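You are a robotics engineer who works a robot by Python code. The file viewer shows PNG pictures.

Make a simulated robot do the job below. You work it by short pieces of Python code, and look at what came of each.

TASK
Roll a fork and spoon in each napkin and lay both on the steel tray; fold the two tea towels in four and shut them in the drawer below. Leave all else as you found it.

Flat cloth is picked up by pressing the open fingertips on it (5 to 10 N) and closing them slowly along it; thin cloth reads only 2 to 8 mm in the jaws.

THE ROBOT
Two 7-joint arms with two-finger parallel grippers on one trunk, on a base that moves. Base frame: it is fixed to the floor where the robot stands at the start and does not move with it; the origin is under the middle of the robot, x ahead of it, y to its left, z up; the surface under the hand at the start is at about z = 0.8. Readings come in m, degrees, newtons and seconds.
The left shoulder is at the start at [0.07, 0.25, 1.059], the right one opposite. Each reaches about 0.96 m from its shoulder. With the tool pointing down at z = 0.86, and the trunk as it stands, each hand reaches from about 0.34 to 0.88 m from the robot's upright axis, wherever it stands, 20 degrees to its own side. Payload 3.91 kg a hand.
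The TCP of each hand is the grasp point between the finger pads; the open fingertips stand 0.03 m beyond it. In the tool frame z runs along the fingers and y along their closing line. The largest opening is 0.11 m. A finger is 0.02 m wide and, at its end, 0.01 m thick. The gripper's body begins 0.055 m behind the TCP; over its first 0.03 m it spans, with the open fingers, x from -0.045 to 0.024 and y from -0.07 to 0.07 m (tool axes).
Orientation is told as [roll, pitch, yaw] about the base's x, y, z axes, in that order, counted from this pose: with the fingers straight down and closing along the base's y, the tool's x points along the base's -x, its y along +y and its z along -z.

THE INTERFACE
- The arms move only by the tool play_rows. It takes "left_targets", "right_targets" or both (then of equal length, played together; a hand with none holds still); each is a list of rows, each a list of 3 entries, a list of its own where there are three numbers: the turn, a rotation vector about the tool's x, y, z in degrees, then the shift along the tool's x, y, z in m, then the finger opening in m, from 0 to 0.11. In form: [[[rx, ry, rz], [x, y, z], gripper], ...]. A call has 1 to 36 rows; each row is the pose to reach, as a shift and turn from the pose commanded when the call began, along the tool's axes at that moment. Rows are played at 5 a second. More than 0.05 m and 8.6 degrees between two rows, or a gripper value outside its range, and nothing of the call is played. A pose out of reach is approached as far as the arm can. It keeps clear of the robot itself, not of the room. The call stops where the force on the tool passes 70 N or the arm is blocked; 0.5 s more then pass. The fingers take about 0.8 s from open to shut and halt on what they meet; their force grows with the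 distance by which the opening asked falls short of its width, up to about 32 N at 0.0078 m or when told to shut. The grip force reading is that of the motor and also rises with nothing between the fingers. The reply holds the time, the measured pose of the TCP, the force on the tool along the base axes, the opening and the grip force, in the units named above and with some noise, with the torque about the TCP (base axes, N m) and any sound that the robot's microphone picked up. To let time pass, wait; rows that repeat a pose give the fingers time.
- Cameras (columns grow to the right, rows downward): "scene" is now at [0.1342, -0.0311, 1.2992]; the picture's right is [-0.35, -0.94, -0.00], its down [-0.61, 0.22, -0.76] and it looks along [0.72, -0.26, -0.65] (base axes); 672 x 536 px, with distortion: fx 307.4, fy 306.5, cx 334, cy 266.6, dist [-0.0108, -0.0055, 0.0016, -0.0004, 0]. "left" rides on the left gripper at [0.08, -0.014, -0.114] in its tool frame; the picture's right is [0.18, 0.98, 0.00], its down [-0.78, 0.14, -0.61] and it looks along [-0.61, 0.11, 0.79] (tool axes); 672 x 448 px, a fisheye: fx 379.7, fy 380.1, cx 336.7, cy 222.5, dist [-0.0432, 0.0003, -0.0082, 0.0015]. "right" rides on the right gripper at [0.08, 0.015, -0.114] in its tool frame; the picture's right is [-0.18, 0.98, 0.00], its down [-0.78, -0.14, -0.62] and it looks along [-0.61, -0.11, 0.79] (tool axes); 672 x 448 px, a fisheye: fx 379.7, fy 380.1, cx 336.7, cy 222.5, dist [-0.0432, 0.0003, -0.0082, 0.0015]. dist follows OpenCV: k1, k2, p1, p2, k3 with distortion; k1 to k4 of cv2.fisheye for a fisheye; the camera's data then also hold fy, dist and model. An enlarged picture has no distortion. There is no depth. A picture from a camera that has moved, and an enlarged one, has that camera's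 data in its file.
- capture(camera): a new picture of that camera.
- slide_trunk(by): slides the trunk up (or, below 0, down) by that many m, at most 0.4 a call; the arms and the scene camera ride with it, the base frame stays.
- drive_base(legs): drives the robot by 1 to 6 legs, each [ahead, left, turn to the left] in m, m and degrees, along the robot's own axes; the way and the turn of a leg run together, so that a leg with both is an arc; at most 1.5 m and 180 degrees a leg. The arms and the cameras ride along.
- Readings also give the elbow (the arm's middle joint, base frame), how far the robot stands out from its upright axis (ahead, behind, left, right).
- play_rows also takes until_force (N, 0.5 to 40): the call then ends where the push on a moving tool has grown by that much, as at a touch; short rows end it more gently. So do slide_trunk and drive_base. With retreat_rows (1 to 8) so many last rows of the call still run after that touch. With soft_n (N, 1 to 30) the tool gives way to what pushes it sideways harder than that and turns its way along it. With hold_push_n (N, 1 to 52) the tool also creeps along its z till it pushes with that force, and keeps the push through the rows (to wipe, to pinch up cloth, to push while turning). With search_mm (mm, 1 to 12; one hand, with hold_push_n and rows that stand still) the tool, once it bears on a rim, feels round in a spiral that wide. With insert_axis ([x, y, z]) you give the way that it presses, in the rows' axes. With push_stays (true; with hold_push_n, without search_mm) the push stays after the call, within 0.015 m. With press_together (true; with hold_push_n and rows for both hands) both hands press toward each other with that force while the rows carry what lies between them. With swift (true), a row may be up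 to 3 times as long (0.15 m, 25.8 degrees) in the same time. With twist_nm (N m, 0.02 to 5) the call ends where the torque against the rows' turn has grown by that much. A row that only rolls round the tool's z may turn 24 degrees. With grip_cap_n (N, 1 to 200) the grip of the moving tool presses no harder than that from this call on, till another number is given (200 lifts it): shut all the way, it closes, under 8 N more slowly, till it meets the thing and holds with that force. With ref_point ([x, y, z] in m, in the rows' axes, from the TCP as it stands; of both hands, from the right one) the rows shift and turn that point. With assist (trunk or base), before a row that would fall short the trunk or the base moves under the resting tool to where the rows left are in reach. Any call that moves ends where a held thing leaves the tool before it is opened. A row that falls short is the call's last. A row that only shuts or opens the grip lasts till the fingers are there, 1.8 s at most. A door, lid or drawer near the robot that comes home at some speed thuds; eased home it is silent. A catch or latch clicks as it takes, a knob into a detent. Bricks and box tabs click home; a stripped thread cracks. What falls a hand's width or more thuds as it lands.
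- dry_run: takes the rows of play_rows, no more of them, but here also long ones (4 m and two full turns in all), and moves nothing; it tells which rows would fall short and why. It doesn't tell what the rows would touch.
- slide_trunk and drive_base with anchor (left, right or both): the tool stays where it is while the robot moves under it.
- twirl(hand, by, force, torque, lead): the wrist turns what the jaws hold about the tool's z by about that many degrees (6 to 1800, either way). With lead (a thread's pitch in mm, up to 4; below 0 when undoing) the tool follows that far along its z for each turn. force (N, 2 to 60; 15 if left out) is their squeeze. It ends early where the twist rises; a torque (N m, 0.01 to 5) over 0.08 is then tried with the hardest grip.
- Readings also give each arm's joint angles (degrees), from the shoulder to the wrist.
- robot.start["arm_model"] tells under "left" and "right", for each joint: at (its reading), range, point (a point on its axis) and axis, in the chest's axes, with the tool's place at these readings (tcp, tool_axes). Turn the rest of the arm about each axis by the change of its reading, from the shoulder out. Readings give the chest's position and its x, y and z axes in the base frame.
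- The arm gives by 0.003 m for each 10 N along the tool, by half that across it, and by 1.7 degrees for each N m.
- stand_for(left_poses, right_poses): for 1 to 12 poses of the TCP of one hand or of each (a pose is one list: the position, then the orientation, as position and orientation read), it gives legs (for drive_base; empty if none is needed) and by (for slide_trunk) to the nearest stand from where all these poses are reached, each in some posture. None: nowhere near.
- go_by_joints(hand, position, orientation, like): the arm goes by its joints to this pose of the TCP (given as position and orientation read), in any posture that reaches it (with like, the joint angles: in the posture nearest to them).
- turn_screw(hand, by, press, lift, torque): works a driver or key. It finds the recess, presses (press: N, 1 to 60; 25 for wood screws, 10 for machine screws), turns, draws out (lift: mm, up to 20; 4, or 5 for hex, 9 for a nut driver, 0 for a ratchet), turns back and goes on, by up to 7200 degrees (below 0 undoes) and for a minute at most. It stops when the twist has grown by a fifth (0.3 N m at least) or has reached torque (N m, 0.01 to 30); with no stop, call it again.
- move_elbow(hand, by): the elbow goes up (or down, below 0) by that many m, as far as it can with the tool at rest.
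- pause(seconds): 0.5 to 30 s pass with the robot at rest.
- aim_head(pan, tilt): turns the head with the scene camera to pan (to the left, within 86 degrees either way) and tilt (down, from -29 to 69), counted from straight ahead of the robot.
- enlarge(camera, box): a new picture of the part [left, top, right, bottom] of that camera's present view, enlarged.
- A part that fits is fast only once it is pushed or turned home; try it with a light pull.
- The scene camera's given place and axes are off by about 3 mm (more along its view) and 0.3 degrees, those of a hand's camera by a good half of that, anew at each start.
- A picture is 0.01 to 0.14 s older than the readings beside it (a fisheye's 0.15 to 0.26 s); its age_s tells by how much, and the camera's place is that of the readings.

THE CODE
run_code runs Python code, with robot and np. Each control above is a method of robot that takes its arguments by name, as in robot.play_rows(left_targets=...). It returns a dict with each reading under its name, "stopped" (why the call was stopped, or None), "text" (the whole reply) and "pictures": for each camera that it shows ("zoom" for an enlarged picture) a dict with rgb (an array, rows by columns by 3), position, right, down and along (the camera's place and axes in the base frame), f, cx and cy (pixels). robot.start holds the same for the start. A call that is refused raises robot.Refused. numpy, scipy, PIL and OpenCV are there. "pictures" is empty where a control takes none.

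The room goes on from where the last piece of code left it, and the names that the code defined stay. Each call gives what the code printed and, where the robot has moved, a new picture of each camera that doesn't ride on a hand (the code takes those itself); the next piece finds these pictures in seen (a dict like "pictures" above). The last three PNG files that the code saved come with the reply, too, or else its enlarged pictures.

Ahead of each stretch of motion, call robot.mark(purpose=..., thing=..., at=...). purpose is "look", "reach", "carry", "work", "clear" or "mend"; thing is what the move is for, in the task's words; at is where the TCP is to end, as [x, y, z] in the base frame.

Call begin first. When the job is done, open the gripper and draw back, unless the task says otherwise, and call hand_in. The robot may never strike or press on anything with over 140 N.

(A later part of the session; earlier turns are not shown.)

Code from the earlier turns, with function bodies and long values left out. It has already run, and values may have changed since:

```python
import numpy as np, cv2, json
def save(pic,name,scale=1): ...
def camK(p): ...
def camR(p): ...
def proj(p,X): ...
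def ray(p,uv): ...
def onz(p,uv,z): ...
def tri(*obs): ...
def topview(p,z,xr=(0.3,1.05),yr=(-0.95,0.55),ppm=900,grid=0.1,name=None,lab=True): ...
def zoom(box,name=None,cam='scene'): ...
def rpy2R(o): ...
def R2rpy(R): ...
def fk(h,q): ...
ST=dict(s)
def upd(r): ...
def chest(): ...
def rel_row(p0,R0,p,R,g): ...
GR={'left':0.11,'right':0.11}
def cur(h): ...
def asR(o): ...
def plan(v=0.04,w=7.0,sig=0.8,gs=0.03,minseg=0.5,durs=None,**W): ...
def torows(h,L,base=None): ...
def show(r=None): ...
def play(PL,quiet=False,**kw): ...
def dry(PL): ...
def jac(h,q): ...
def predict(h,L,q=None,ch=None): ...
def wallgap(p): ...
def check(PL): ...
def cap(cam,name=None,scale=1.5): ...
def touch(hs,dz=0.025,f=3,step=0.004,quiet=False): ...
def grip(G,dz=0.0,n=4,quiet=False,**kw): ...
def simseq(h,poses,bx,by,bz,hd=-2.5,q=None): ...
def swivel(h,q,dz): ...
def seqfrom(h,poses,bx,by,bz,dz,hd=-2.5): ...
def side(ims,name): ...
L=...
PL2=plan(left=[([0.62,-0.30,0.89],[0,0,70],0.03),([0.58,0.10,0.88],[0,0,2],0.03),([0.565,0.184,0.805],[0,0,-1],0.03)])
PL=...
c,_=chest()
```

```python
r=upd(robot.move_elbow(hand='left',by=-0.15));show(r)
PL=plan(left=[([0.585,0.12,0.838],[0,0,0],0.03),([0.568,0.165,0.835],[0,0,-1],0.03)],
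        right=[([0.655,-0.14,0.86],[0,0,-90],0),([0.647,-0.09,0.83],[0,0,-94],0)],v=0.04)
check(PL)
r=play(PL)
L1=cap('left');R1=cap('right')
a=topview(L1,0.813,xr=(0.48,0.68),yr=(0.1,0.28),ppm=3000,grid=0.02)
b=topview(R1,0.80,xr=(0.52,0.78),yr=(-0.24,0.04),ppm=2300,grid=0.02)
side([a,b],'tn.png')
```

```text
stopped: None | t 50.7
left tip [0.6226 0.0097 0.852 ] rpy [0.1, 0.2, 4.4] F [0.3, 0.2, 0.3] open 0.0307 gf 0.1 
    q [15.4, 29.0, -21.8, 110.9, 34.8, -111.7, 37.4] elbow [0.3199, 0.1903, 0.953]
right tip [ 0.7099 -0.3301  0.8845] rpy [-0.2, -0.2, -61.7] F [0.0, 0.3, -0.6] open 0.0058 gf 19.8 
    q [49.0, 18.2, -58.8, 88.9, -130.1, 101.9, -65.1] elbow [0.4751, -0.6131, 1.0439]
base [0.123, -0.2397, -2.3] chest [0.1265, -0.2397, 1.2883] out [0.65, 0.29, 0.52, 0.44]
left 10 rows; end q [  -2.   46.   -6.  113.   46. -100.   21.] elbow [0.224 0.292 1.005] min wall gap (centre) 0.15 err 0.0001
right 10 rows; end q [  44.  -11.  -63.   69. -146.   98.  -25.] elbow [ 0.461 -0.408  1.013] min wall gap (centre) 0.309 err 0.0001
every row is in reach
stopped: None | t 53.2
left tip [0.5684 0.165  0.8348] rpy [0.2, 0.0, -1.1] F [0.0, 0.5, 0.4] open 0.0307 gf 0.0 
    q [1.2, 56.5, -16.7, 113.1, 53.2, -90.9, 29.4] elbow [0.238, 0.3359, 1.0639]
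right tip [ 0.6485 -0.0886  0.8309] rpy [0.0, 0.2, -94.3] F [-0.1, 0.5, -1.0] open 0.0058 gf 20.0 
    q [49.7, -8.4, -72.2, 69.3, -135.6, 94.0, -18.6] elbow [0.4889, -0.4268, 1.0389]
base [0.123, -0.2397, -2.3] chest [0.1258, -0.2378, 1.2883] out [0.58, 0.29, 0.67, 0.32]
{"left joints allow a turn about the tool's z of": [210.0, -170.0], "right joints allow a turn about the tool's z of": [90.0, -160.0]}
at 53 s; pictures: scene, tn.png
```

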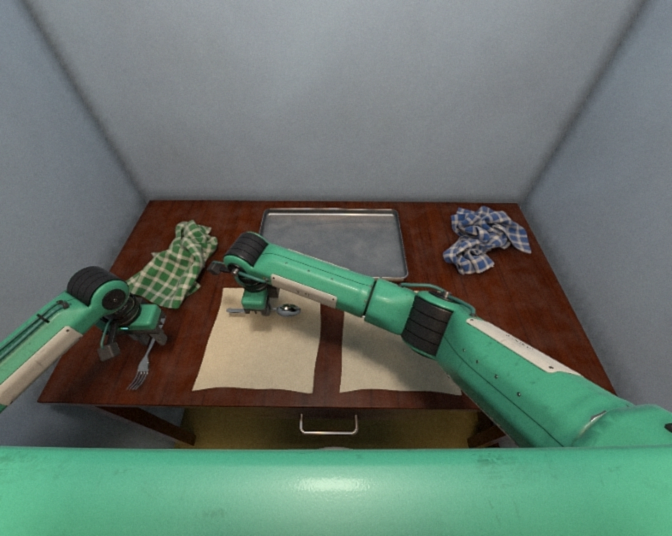

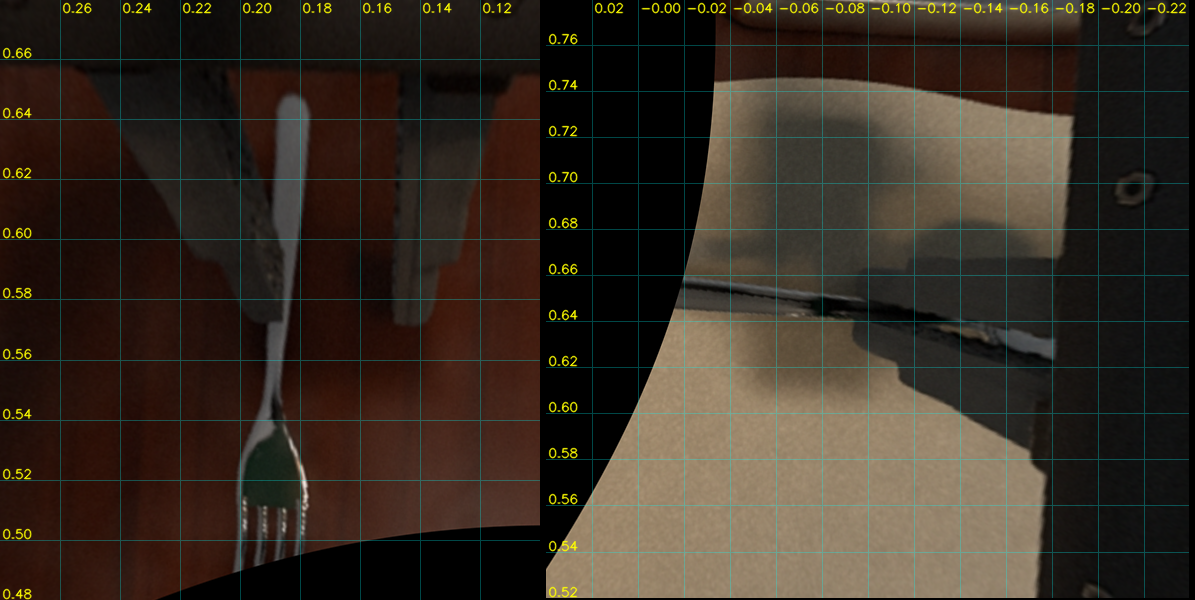

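```python
r=upd(robot.move_elbow(hand='left',by=-0.045))
robot.mark(purpose='reach',thing='fork',at=[0.566,0.187,0.835])
PL=plan(left=[([0.566,0.186,0.828],[0,0,-4],0.03),([0.566,0.187,0.8045],[0,0,-4],0.03)],
        right=[([0.648,-0.089,0.818],[0,0,-94],0),([0.648,-0.089,0.8075],[0,0,-94],0)],v=0.015,sig=0.6)
r=play(PL)
if not r['stopped']:
    r=grip({'left':0.0,'right':0.022},grip_cap_n=20)
```

```text
stopped: None | t 55.4
left tip [0.5661 0.1876 0.8046] rpy [0.0, 0.2, -3.9] F [-0.2, 0.2, 0.6] open 0.0307 gf 0.0 
    q [-3.9, 49.8, -8.6, 108.8, 48.0, -92.2, 18.0] elbow [0.2153, 0.3101, 1.027]
right tip [ 0.6479 -0.0894  0.8077] rpy [-0.1, 0.2, -94.2] F [-0.2, -0.1, -0.7] open 0.0058 gf 19.8 
    q [48.7, -8.6, -73.4, 67.0, -136.2, 91.4, -19.4] elbow [0.484, -0.426, 1.034]
base [0.123, -0.2397, -2.3] chest [0.1258, -0.2374, 1.288] out [0.57, 0.29, 0.64, 0.32]
{"left joints allow a turn about the tool's z of": [200.0, -220.0], "right joints allow a turn about the tool's z of": [90.0, -160.0]}
stopped: None | t 57.0
left tip [0.5661 0.1869 0.8046] rpy [-0.3, 0.1, -3.9] F [0.1, 0.2, 0.9] open 0.0067 gf 25.7 
    q [-4.0, 49.8, -8.5, 108.8, 48.1, -92.0, 17.9] elbow [0.2153, 0.3101, 1.027]
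right tip [ 0.6477 -0.0883  0.8076] rpy [0.3, 0.0, -94.2] F [0.0, 0.0, 0.0] open 0.0214 gf 0.0 
    q [48.8, -8.7, -73.6, 67.0, -136.5, 91.3, -19.1] elbow [0.4838, -0.4249, 1.034]
base [0.123, -0.2397, -2.3] chest [0.1258, -0.2374, 1.288] out [0.57, 0.29, 0.64, 0.32]
{'left_mean force': [0.08, 0.21, 0.72], 'right_mean force': [0.03, 0.12, -0.2], "left joints allow a turn about the tool's z of": [200.0, -220.0], "right joints allow a turn about the tool's z of": [90.0, -160.0]}
at 57 s; pictures: scene
```

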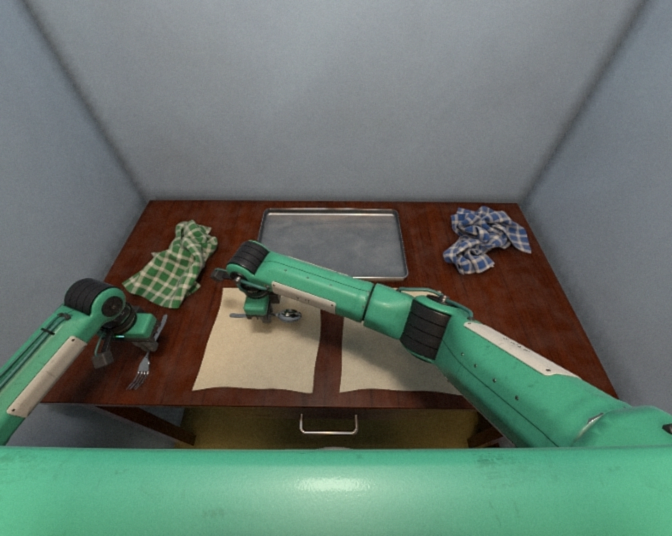

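```python
robot.mark(purpose='carry',thing='fork',at=[0.6485,-0.08,0.845])
PL=plan(left=[([0.568,0.18,0.84],[0,0,-2],0),([0.625,0.04,0.855],[0,0,52],0),([0.6485,-0.08,0.845],[0,0,86],0)],
        right=[([0.648,-0.092,0.855],[0,0,-92],0.03),([0.70,-0.30,0.87],[0,0,-35],0.04),([0.71,-0.36,0.86],[0,0,-4],0.04)],v=0.035)
check(PL)
r=play(PL)
L1=cap('left','l1.png')
Zs=zoom([190,270,330,400],'zs.png')
topview(L1,0.816,xr=(0.57,0.73),yr=(-0.2,0.02),ppm=3500,grid=0.02,name='tn.png');
```

```text
left 17 rows; end q [  17.    7.  -17.  104.   12. -117.  109.] elbow [0.336 0.046 0.912] min wall gap (centre) 0.129 err 0.0001
right 17 rows; end q [  60.   26.  -79.   88. -116.   86. -118.] elbow [ 0.497 -0.662  1.112] min wall gap (centre) 0.255 err 0.0001
every row is in reach
stopped: None | t 61.4
left tip [ 0.6476 -0.08    0.8445] rpy [-0.1, -0.3, 85.5] F [0.0, -0.1, 0.0] open 0.0067 gf 25.8 
    q [28.2, 28.0, -41.4, 104.8, 39.9, -106.0, 133.1] elbow [0.3909, 0.1761, 0.9791]
right tip [ 0.7109 -0.3599  0.8606] rpy [0.1, 0.3, -4.0] F [-0.2, 0.1, -0.2] open 0.0397 gf 0.0 
    q [60.5, 26.2, -78.5, 88.5, -116.1, 87.0, -118.0] elbow [0.4969, -0.6641, 1.111]
base [0.123, -0.2397, -2.3] chest [0.1268, -0.2402, 1.2886] out [0.65, 0.29, 0.51, 0.49]
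{"left joints allow a turn about the tool's z of": [330.0, -50.0], "right joints allow a turn about the tool's z of": [320.0, -50.0]}
at 61 s; pictures: scene, l1.png, zs.png, tn.png
```

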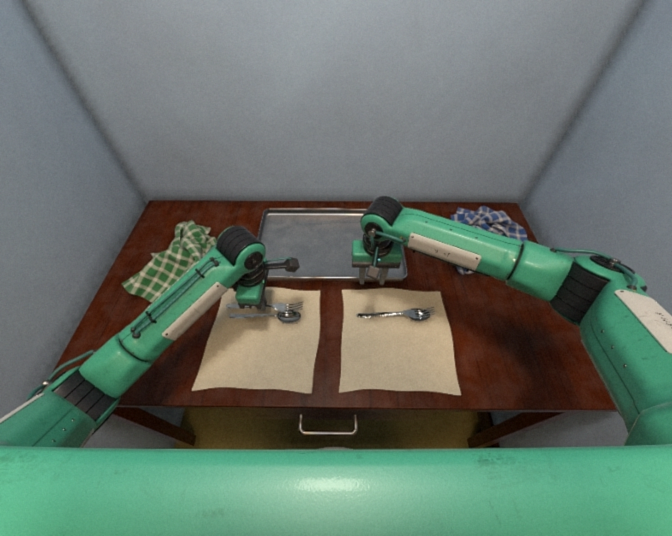

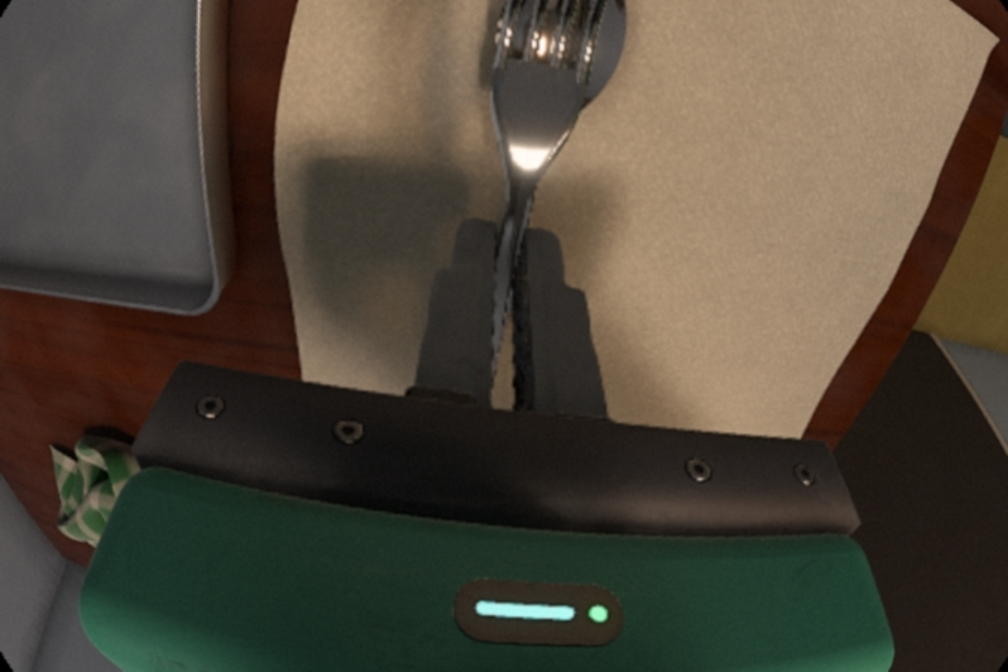

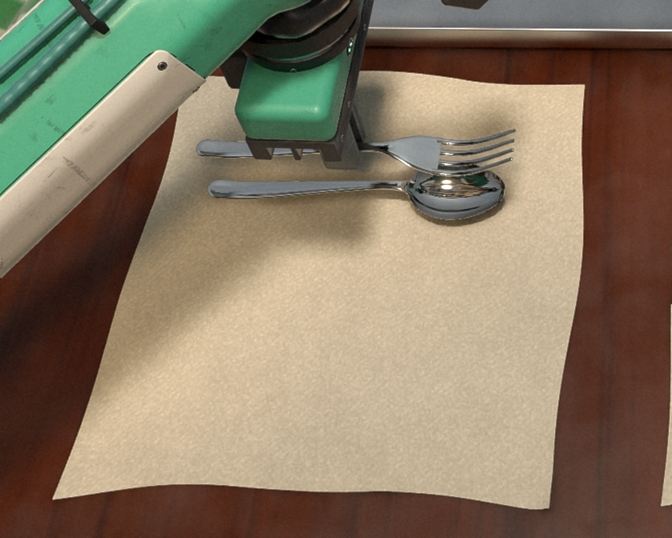

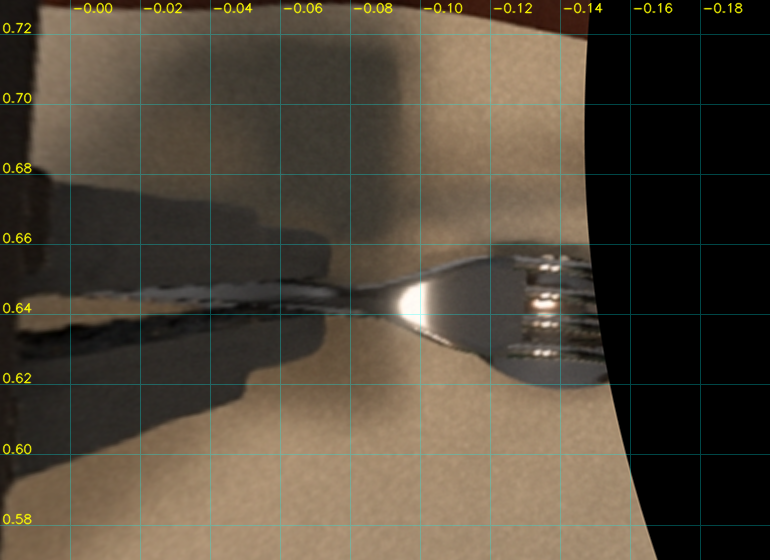

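```python
L=[(np.array([0.644 if i else 0.646,-0.079,z]),rpy2R([0,0,86]),0) for i,z in enumerate([0.839,0.834,0.829,0.824,0.820,0.817,0.815,0.813,0.8115])]
r=play({'left':L},until_force=2)
robot.mark(purpose='clear',thing='fork',at=[0.644,-0.079,0.885])
PL=plan(left=[(None,None,0.022),([0.644,-0.077,0.855],None,0.028)],durs=[3,0],v=0.03,sig=0.6)
r=play(PL,quiet=True)
Zs=zoom([190,270,330,400],'zs.png')
topview(Zs,0.801,xr=(0.42,0.78),yr=(-0.26,0.1),ppm=2200,grid=0.02,name='tn.png');
```

```text
stopped: stopped in row 9 (left hand): the force on the tool changed by as much as was asked; the commanded pose now lies on the row's line, as far along as the tool got | t 63.9
left tip [ 0.6443 -0.0787  0.8134] rpy [-0.1, 0.2, 86.3] F [0.2, -0.1, 0.8] open 0.0067 gf 25.4 
    q [25.8, 27.9, -41.8, 102.5, 38.2, -102.1, 132.3] elbow [0.378, 0.1759, 0.9721]
right tip [ 0.711  -0.36    0.8605] rpy [0.1, 0.3, -4.0] F [-0.1, 0.2, -0.2] open 0.0397 gf 0.1 
    q [60.5, 26.2, -78.5, 88.4, -116.1, 86.9, -118.0] elbow [0.4969, -0.6641, 1.111]
base [0.123, -0.2397, -2.3] chest [0.1267, -0.2402, 1.2886] out [0.65, 0.29, 0.51, 0.49]
{"left joints allow a turn about the tool's z of": [330.0, -80.0], 'stopped in row 9 (left hand)': "the force on the tool changed by as much as was asked; the commanded pose now lies on the row's line, as far along as the tool got"}
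at 66 s; pictures: scene, zs.png, tn.png
```

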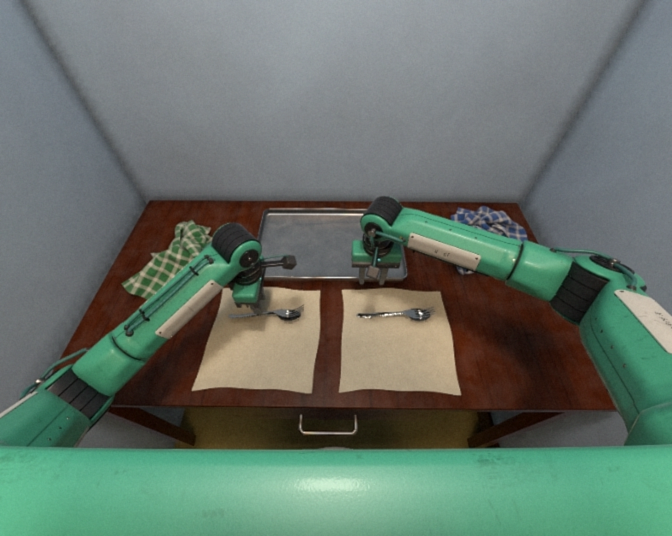

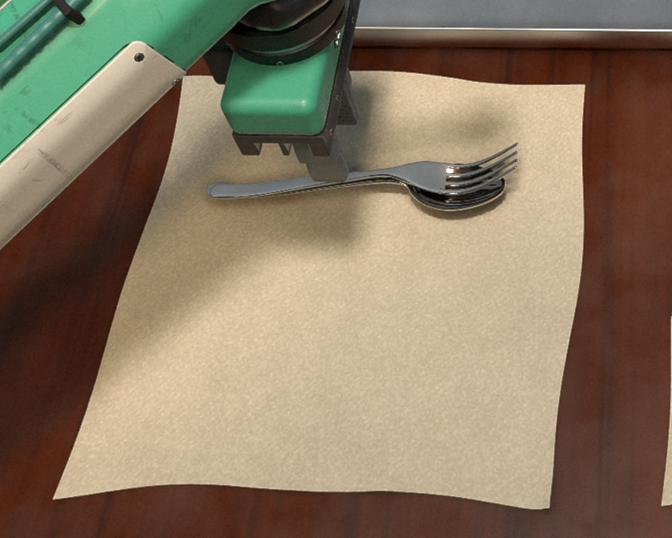

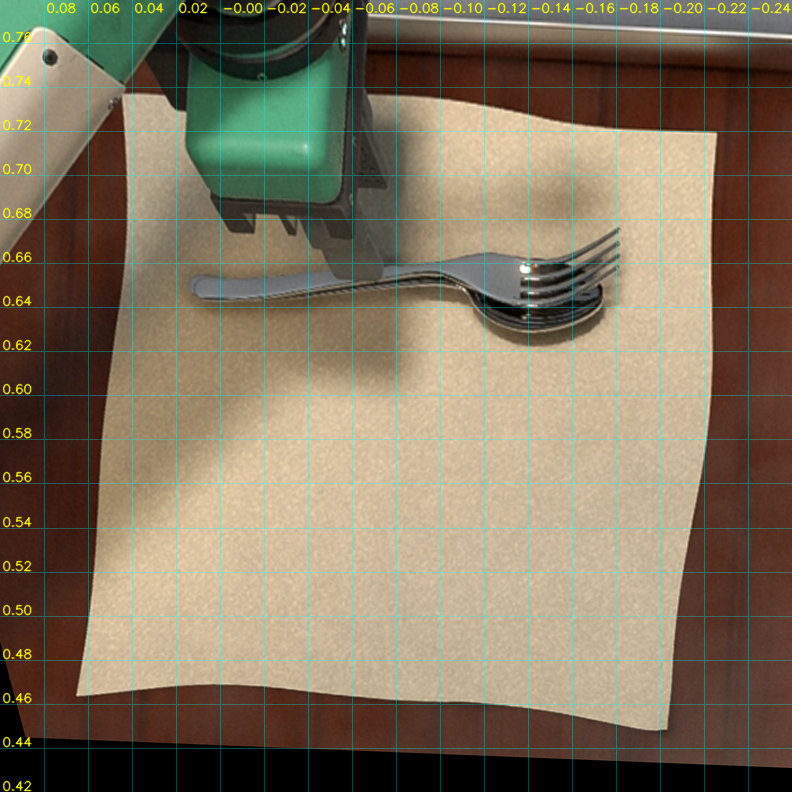

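```python
robot.mark(purpose='reach',thing='napkin',at=[0.725,0.016,0.83])
PL=plan(left=[([0.70,-0.01,0.86],[0,0,20],0.04),([0.725,0.016,0.825],[0,0,-3],0.04)],
        right=[([0.71,-0.26,0.855],[0,0,-4],0.04),([0.709,-0.196,0.825],[0,0,-4],0.04)],v=0.035,w=8)
check(PL)
r=play(PL)
L1=cap('left');R1=cap('right')
a=topview(L1,0.802,xr=(0.64,0.8),yr=(-0.06,0.1),ppm=3500,grid=0.02)
b=topview(R1,0.802,xr=(0.64,0.8),yr=(-0.28,-0.12),ppm=3500,grid=0.02)
side([a,b],'tn.png')
print(robot.dry_run(left_targets=[[[0,0,0],[0,-0.018,0.022],0.0]],right_targets=[[[0,0,0],[0,0.018,0.022],0.0]])['text'])
```

```text
left 14 rows; end q [ 43.  40. -56.  89.  56. -89.  38.] elbow [0.435 0.245 1.062] min wall gap (centre) 0.188 err 0.0001
right 14 rows; end q [  60.    5.  -82.   71. -120.   85. -113.] elbow [ 0.529 -0.517  1.088] min wall gap (centre) 0.257 err 0.0001
every row is in reach
stopped: None | t 69.5
left tip [0.725  0.0165 0.8252] rpy [0.2, -0.4, -3.1] F [0.5, -0.1, 0.5] open 0.0406 gf 0.0 
    q [42.1, 40.5, -55.1, 90.5, 55.1, -89.2, 38.0] elbow [0.43, 0.2459, 1.063]
right tip [ 0.7094 -0.196   0.8255] rpy [-0.1, -0.1, -4.0] F [0.1, 0.3, -0.4] open 0.0397 gf 0.0 
    q [59.9, 4.9, -82.3, 72.0, -120.3, 85.0, -111.8] elbow [0.5291, -0.5199, 1.0901]
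base [0.123, -0.2397, -2.3] chest [0.1271, -0.239, 1.2881] out [0.65, 0.29, 0.58, 0.34]
{"left joints allow a turn about the tool's z of": [220.0, -190.0], "right joints allow a turn about the tool's z of": [300.0, -60.0]}
every row is in reach
at 70 s; pictures: scene, tn.png
```

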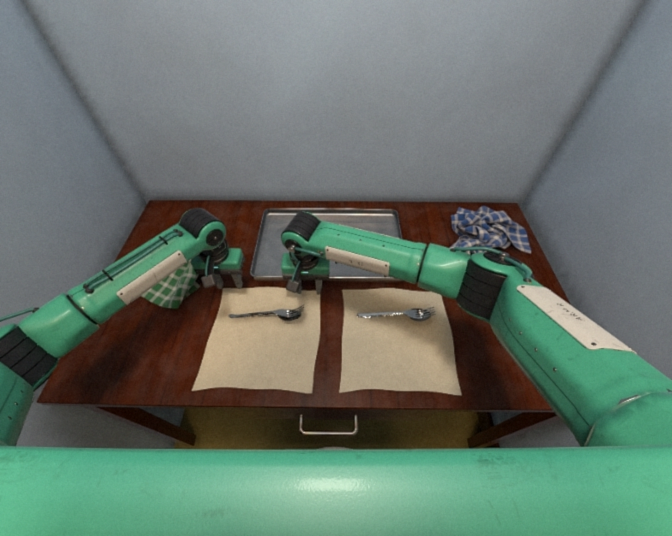

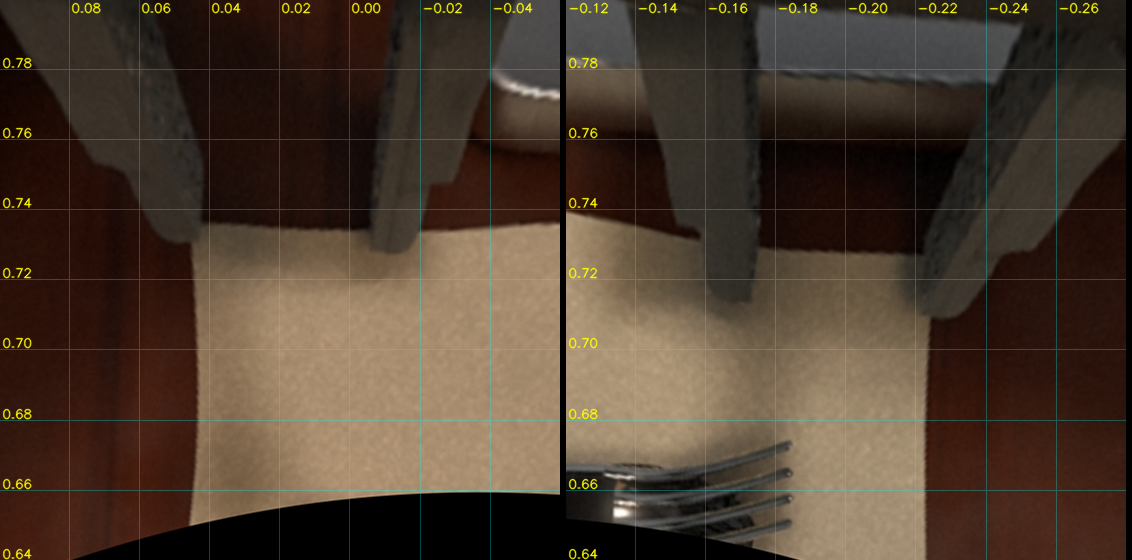

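```python
def pinch(shift,f=7,nclose=8,npre=5,**kw):
    W={}
    for h,d in shift.items():
        t,R=cur(h);g0=GR[h];d=np.array(d,float)
        W[h]=[(t,R,g0)]*npre+[(t+d*(i+1)/nclose,R,g0*(1-(i+1)/nclose)) for i in range(nclose)]+[(t+d,R,0.0)]*2
    return play(W,hold_push_n=f,**kw)
PL=plan(left=[([0.724,0.015,0.8045],[0,0,-3],0.04)],right=[([0.715,-0.195,0.8055],[0,0,-4],0.04)],v=0.012,sig=0.5)
r=play(PL)
r=pinch({'left':[0,-0.016,0],'right':[0,0.016,0]},grip_cap_n=200)
print(r['text'])
L1=cap('left','l1.png');R1=cap('right','r1.png')
Zs=zoom([190,260,330,370],'zs.png')
```

```text
stopped: None | t 70.6
left tip [0.7242 0.0154 0.8043] rpy [0.1, 0.2, -3.1] F [0.4, -0.1, 0.4] open 0.0406 gf 0.1 
    q [41.1, 39.5, -55.7, 88.2, 54.3, -87.5, 37.2] elbow [0.429, 0.24, 1.055]
right tip [ 0.7146 -0.1961  0.805 ] rpy [-0.1, -0.1, -4.0] F [-0.1, 0.2, -0.5] open 0.0397 gf 0.0 
    q [58.9, 3.9, -83.1, 68.6, -120.8, 82.7, -113.4] elbow [0.5262, -0.5129, 1.0841]
base [0.123, -0.2397, -2.3] chest [0.1272, -0.239, 1.2881] out [0.65, 0.29, 0.58, 0.33]
{"left joints allow a turn about the tool's z of": [220.0, -180.0], "right joints allow a turn about the tool's z of": [310.0, -60.0]}
stopped: None | t 73.9
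left tip [ 7.241e-01 -6.000e-04  7.980e-01] rpy [0.0, 0.0, -3.0] F [-0.5, 1.5, 5.6] open 0.007 gf 16.0 
    q [41.0, 37.6, -56.1, 87.4, 53.2, -87.4, 38.2] elbow [0.433, 0.2289, 1.049]
right tip [ 0.715  -0.1793  0.8038] rpy [-0.1, -0.1, -3.7] F [-0.7, -1.4, 7.3] open 0.0064 gf 17.1 
    q [59.2, 1.4, -83.5, 65.8, -120.7, 82.3, -113.8] elbow [0.5272, -0.496, 1.0849]
base [0.123, -0.2397, -2.3] chest [0.1259, -0.2391, 1.2883] out [0.65, 0.29, 0.57, 0.31]
{'left_mean force': [0.18, 1.88, 6.6], 'right_mean force': [-0.25, -1.64, 7.26], "left joints allow a turn about the tool's z of": [220.0, -180.0], "right joints allow a turn about the tool's z of": [300.0, -60.0]}
time: 73.9
left_position: [0.7241, -0.0006, 0.828]
left_orientation: [0.0, 0.0, -3.0]
left_ft_force: [-0.5, 1.5, 5.6]
left_mean force: [0.18, 1.88, 6.6]
left_ft_torque: [0.02, 0.05, 0.0]
left_opening: 0.007
left_gripper_force: 16.0
left_joint angles: [41.0, 37.6, -56.1, 87.4, 53.2, -87.4, 38.2]
left_elbow: [0.433, 0.2289, 1.049]
right_position: [0.715, -0.1792, 0.8338]
right_orientation: [-0.1, -0.1, -3.7]
right_ft_force: [-0.7, -1.4, 7.3]
right_mean force: [-0.25, -1.64, 7.26]
right_ft_torque: [-0.09, 0.0, -0.01]
right_opening: 0.0064
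right_gripper_force: 17.1
right_joint angles: [59.2, 1.4, -83.5, 65.8, -120.7, 82.3, -113.8]
right_elbow: [0.5272, -0.496, 1.0849]
left joints allow a turn about the tool's z of: [220.0, -180.0]
right joints allow a turn about the tool's z of: [300.0, -60.0]
trunk travel left (down, up): [-0.724, 0.216]
robot x, y, heading: [0.123, -0.2397, -2.3]
stands out: [0.65, 0.29, 0.57, 0.31]
chest position: [0.1259, -0.2391, 1.2883]
chest axes: [[0.9993, -0.0383, -0.003], [0.0383, 0.9993, -0.0009], [0.0031, 0.0008, 1.0]]
head pan, tilt: [-0.1, 52.1]
at 74 s; pictures: scene, l1.png, r1.png, zs.png
```

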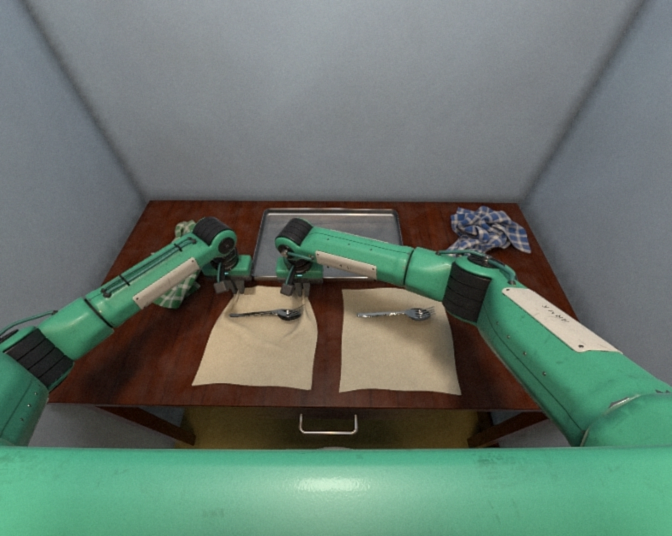

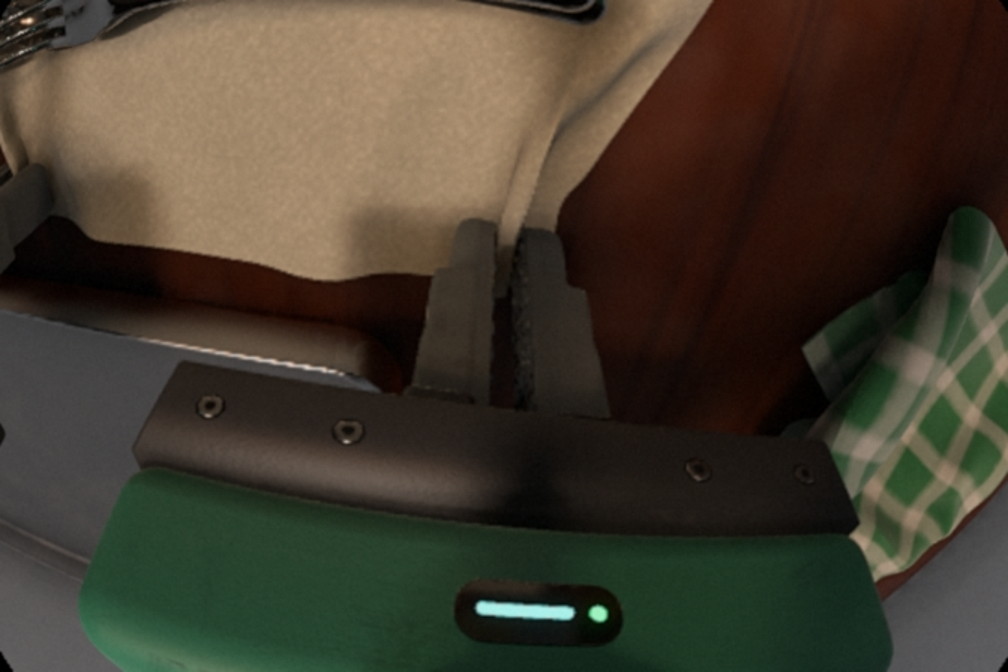

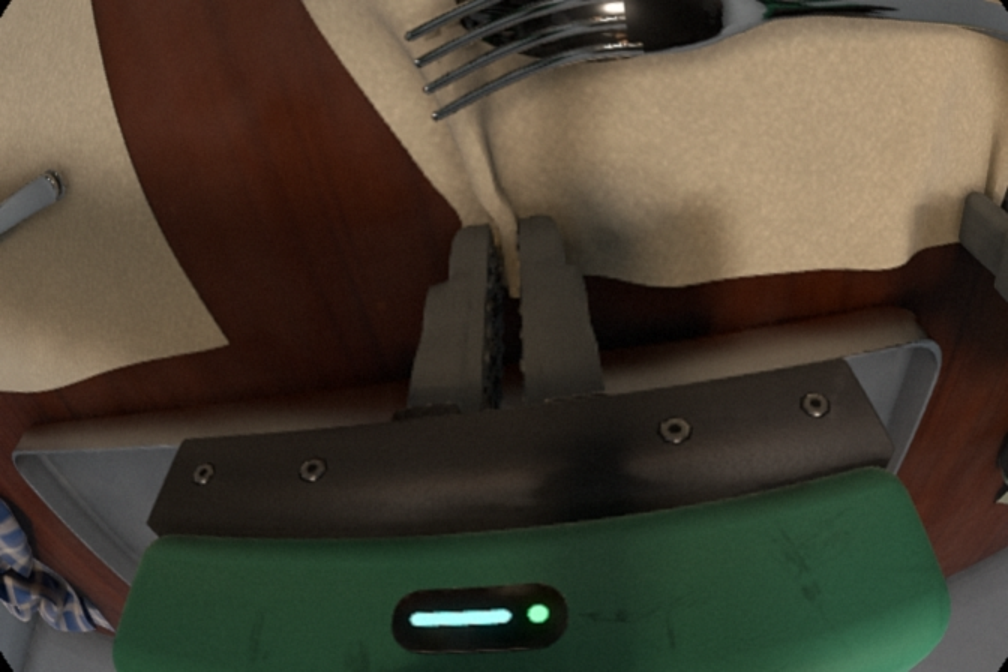

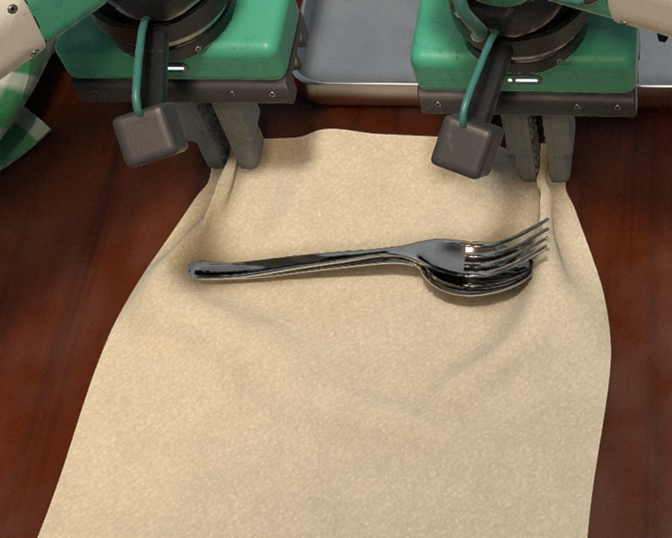

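```python
def arc(pts,dirv,yaw,z0=None,spread=None):
    W={}
    dirv=np.array(dirv,float);nv=np.array([-np.sin(np.radians(yaw)),np.cos(np.radians(yaw)),0])
    for h in('left','right'):
        t,R=cur(h)
        if z0 is not None: t[2]=z0[h]
        sg=1 if h=='left' else -1
        W[h]=[(t+dirv*a[0]+np.array([0,0,a[1]])+nv*sg*(a[3] if len(a)>3 else 0),[0,a[2],yaw],0.0) for a in pts]
    return W
ZH={'left':0.797,'right':0.803}
robot.mark(purpose='work',thing='napkin',at=[0.605,0.006,0.85])
PL=plan(**arc([(0.004,0.02,-4),(0.025,0.046,-16),(0.06,0.056,-30),(0.085,0.05,-40),(0.102,0.038,-45)],[-0.998,0.065,0],-3.7,ZH),v=0.016,w=5,sig=0.7)
check(PL)
r=play(PL)
L1=cap('left','l1.png',1);R1=cap('right','r1.png',1)
Zs=zoom([190,260,330,400],'zs.png')
```

```text
left 13 rows; end q [ 13.  56. -55. 124.  -2. -61.  71.] elbow [0.278 0.328 1.057] min wall gap (centre) 0.112 err 0.0
right 13 rows; end q [  56.    6. -104.  102. -170.   94.  -74.] elbow [ 0.511 -0.523  1.062] min wall gap (centre) 0.382 err 0.0001
every row is in reach
stopped: None | t 77.1
left tip [0.6225 0.0052 0.8332] rpy [-0.4, -44.5, -3.3] F [0.2, 0.1, 0.7] open 0.007 gf 15.3 
    q [12.0, 55.6, -54.5, 123.9, -2.0, -61.3, 70.9] elbow [0.2749, 0.3249, 1.0571]
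right tip [ 0.6131 -0.1726  0.8385] rpy [0.2, -44.7, -4.0] F [-0.5, 0.2, -0.1] open 0.0022 gf 3.9 
    q [67.1, 1.5, -115.8, 101.6, -160.3, 91.0, -61.2] elbow [0.547, -0.499, 1.125]
base [0.123, -0.2397, -2.3] chest [0.1256, -0.2385, 1.289] out [0.52, 0.29, 0.65, 0.32]
{"left joints allow a turn about the tool's z of": [300.0, -180.0], "right joints allow a turn about the tool's z of": [230.0, -140.0]}
at 77 s; pictures: scene, l1.png, r1.png, zs.png
```

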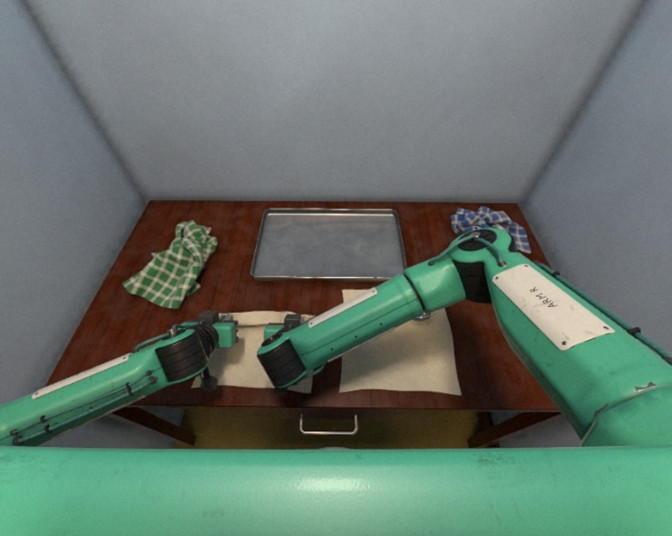

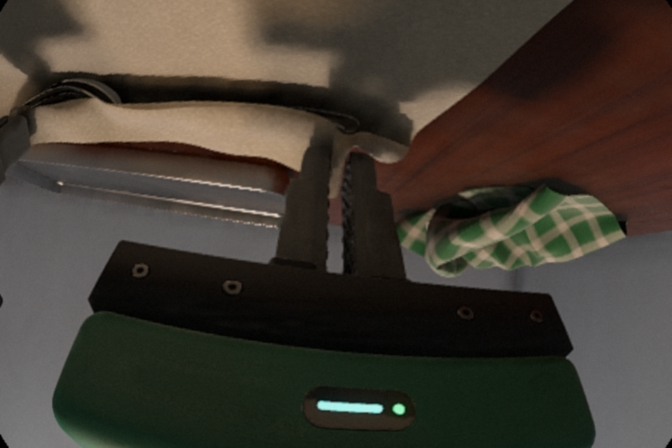

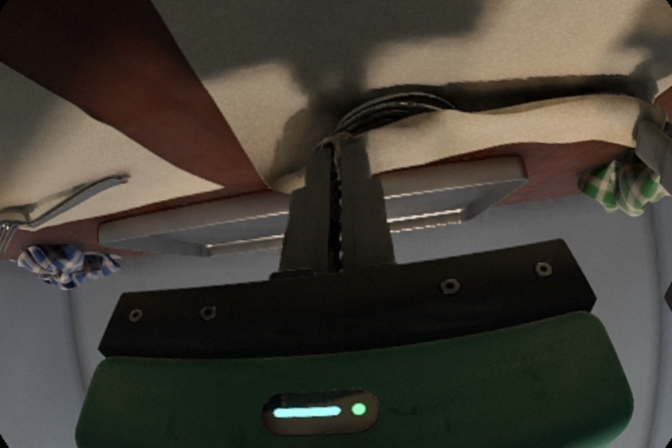

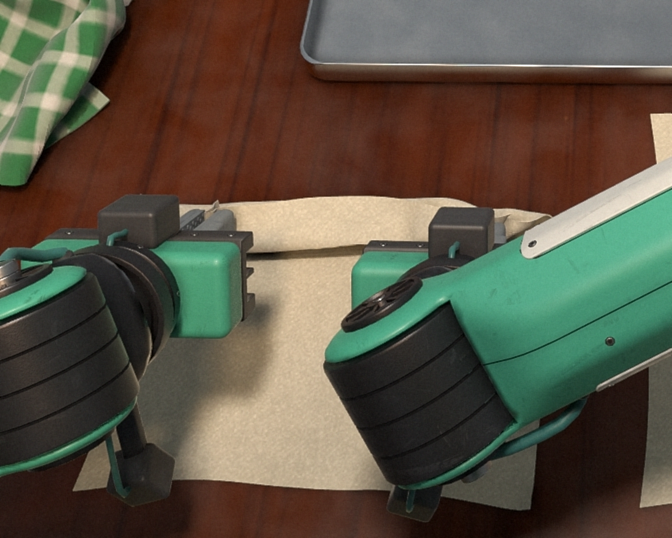

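```python
zoom([230,50,480,230],'zr.png','right');zoom([230,60,450,220],'zl.png','left');zoom([0,40,260,200],'zl2.png','left')
```

```text
at 77 s; pictures: zr.png, zl.png, zl2.png
```

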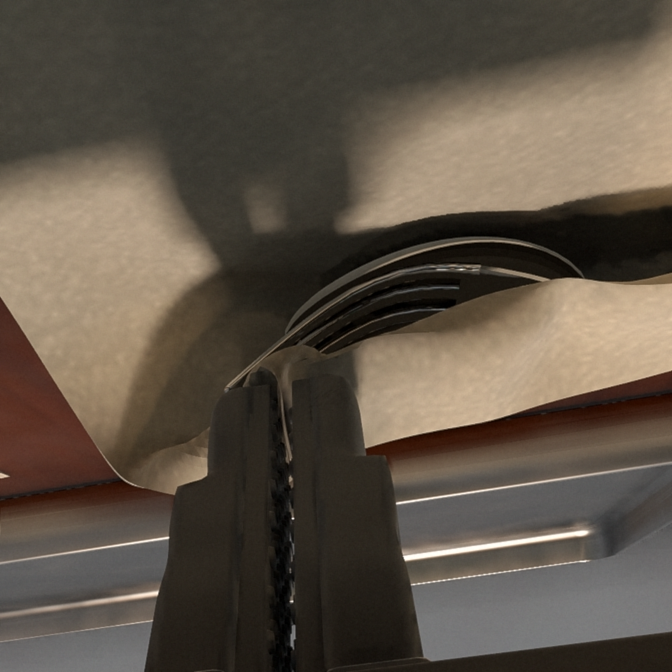

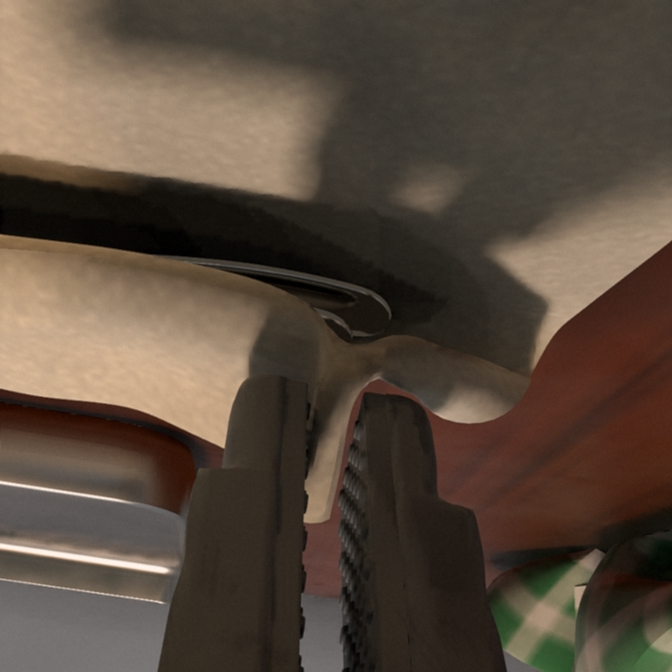

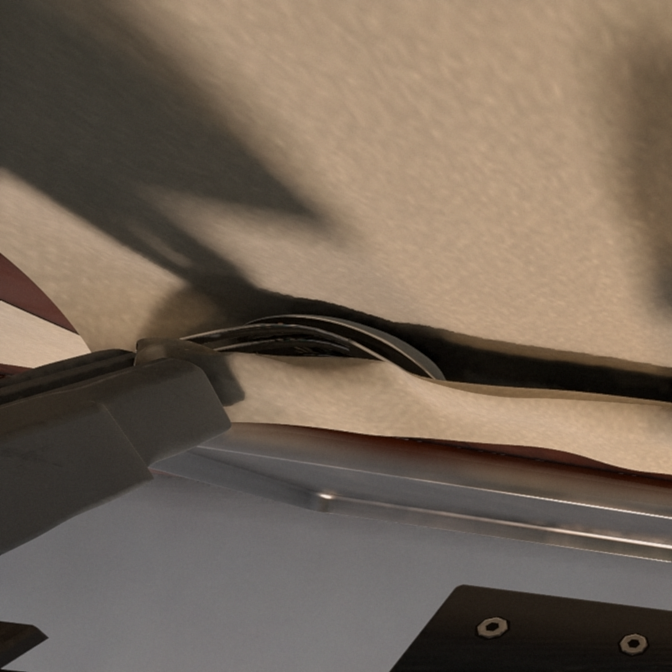

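```python
PL=plan(left=[([0.611,0.006,0.818],[0,-45,-3.7],0)],right=[([0.599,-0.173,0.829],[0,-45,-3.7],0)],v=0.008,sig=0.5)
r=play(PL)
zoom([230,50,480,230],'zr.png','right')
robot.mark(purpose='clear',thing='napkin',at=[0.48,0.03,0.87])
PL=plan(left=[(None,None,0.022),([0.595,0.008,0.85],[0,-38,-3.7],0.035),([0.53,0.02,0.86],[0,-10,-3.7],0.04),([0.50,0.025,0.85],[0,0,-3.7],0.04)],
        right=[(None,None,0.022),([0.585,-0.173,0.86],[0,-38,-3.7],0.035),([0.52,-0.172,0.865],[0,-10,-3.7],0.04),([0.485,-0.172,0.85],[0,0,-3.7],0.04)],durs=[3,0,0,0],v=0.03,sig=0.6)
check(PL)
r=play(PL)
L1=cap('left','l1.png',1);R1=cap('right','r1.png',1)
Zs=zoom([190,260,330,400],'zs.png')
```

```text
stopped: None | t 78.4
left tip [0.6107 0.0068 0.8175] rpy [0.2, -44.9, -3.7] F [0.0, 0.0, 0.4] open 0.007 gf 14.8 
    q [9.6, 55.4, -55.0, 123.2, -5.7, -60.2, 72.5] elbow [0.2651, 0.3239, 1.0529]
right tip [ 0.5986 -0.1738  0.8289] rpy [0.1, -45.1, -3.8] F [0.0, 0.1, -0.2] open 0.0022 gf 2.8 
    q [68.5, -0.4, -119.9, 102.1, -159.3, 91.2, -56.5] elbow [0.5509, -0.4861, 1.133]
base [0.123, -0.2397, -2.3] chest [0.1256, -0.2383, 1.2885] out [0.52, 0.29, 0.65, 0.32]
{"left joints allow a turn about the tool's z of": [300.0, -180.0], "right joints allow a turn about the tool's z of": [230.0, -140.0]}
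left 12 rows; end q [ 23.  59. -54. 129.  51. -89.  58.] elbow [0.309 0.342 1.091] min wall gap (centre) 0.095 err 0.0
right 12 rows; end q [  66.    7. -103.  107. -117.   83.  -74.] elbow [ 0.544 -0.534  1.124] min wall gap (centre) 0.385 err 0.0
every row is in reach
stopped: None | t 87.1
left tip [0.5002 0.0242 0.8499] rpy [-0.1, -0.5, -4.1] F [0.2, 0.1, 0.4] open 0.0387 gf 0.0 
    q [22.6, 60.1, -53.9, 129.6, 50.9, -87.9, 57.8] elbow [0.307, 0.3421, 1.096]
right tip [ 0.4853 -0.171   0.85  ] rpy [-0.2, 0.0, -3.6] F [0.2, 0.0, -0.4] open 0.0397 gf 0.1 
    q [66.6, 6.5, -102.9, 107.2, -117.2, 83.2, -73.6] elbow [0.5459, -0.533, 1.125]
base [0.123, -0.2397, -2.3] chest [0.1256, -0.2384, 1.2879] out [0.52, 0.29, 0.67, 0.34]
{"left joints allow a turn about the tool's z of": [240.0, -140.0], "right joints allow a turn about the tool's z of": [280.0, -110.0]}
at 87 s; pictures: scene, l1.png, r1.png, zs.png
```

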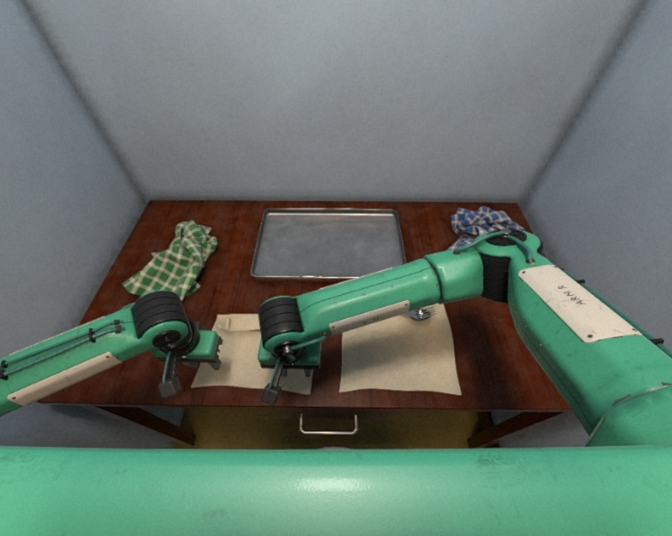

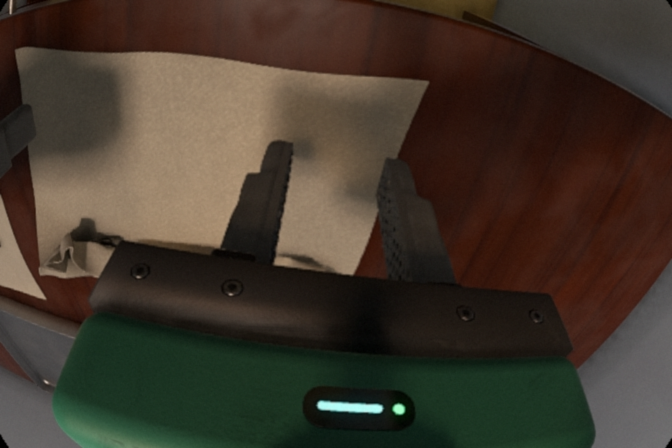

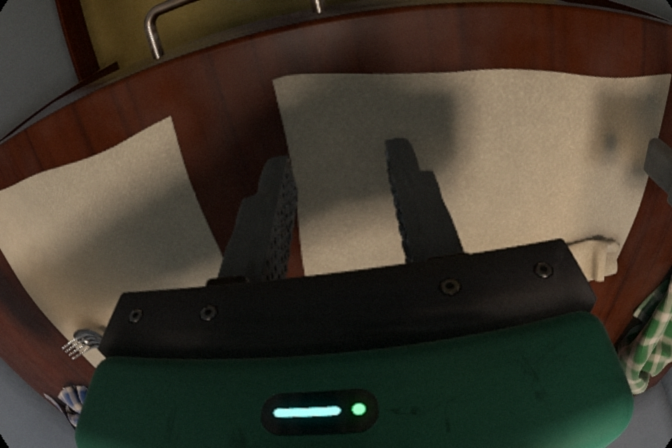

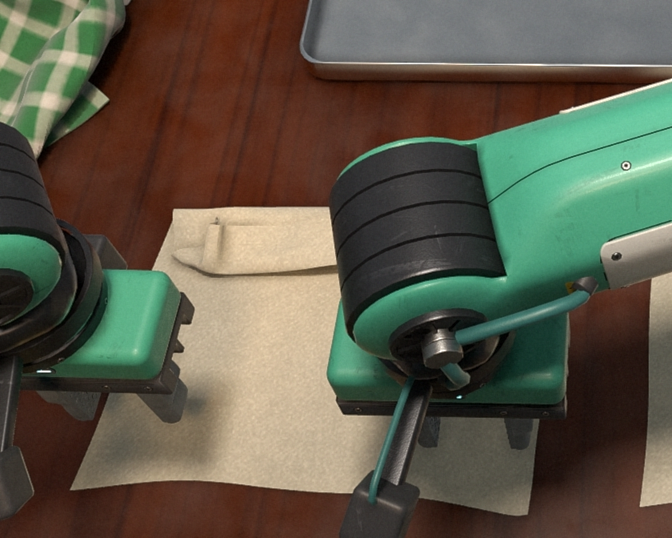

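```python
print(r['text'][-400:])
zoom([20,200,170,300],'zl.png','left')
a=topview(L1,0.798,xr=(0.42,0.7),yr=(-0.26,0.1),ppm=1800,grid=0.02)
b=topview(R1,0.804,xr=(0.42,0.7),yr=(-0.26,0.1),ppm=1800,grid=0.02)
side([a,b],'tn.png')
topview(Zs,0.808,xr=(0.42,0.72),yr=(-0.26,0.1),ppm=2200,grid=0.02,name='t0.png');
print(onz(L1,(430,81),0.798),onz(R1,(274,80),0.804))
```

```text
ow a turn about the tool's z of: [240.0, -140.0]
right joints allow a turn about the tool's z of: [280.0, -110.0]
trunk travel left (down, up): [-0.724, 0.216]
robot x, y, heading: [0.123, -0.2397, -2.3]
stands out: [0.52, 0.29, 0.67, 0.34]
chest position: [0.1256, -0.2384, 1.2879]
chest axes: [[0.9993, -0.0383, -0.003], [0.0383, 0.9993, -0.0015], [0.003, 0.0014, 1.0]]
head pan, tilt: [-0.1, 52.1]
[0.47100752 0.07125684 0.798     ] [ 0.45244237 -0.19626519  0.804     ]
at 87 s; pictures: zl.png, tn.png, t0.png
```

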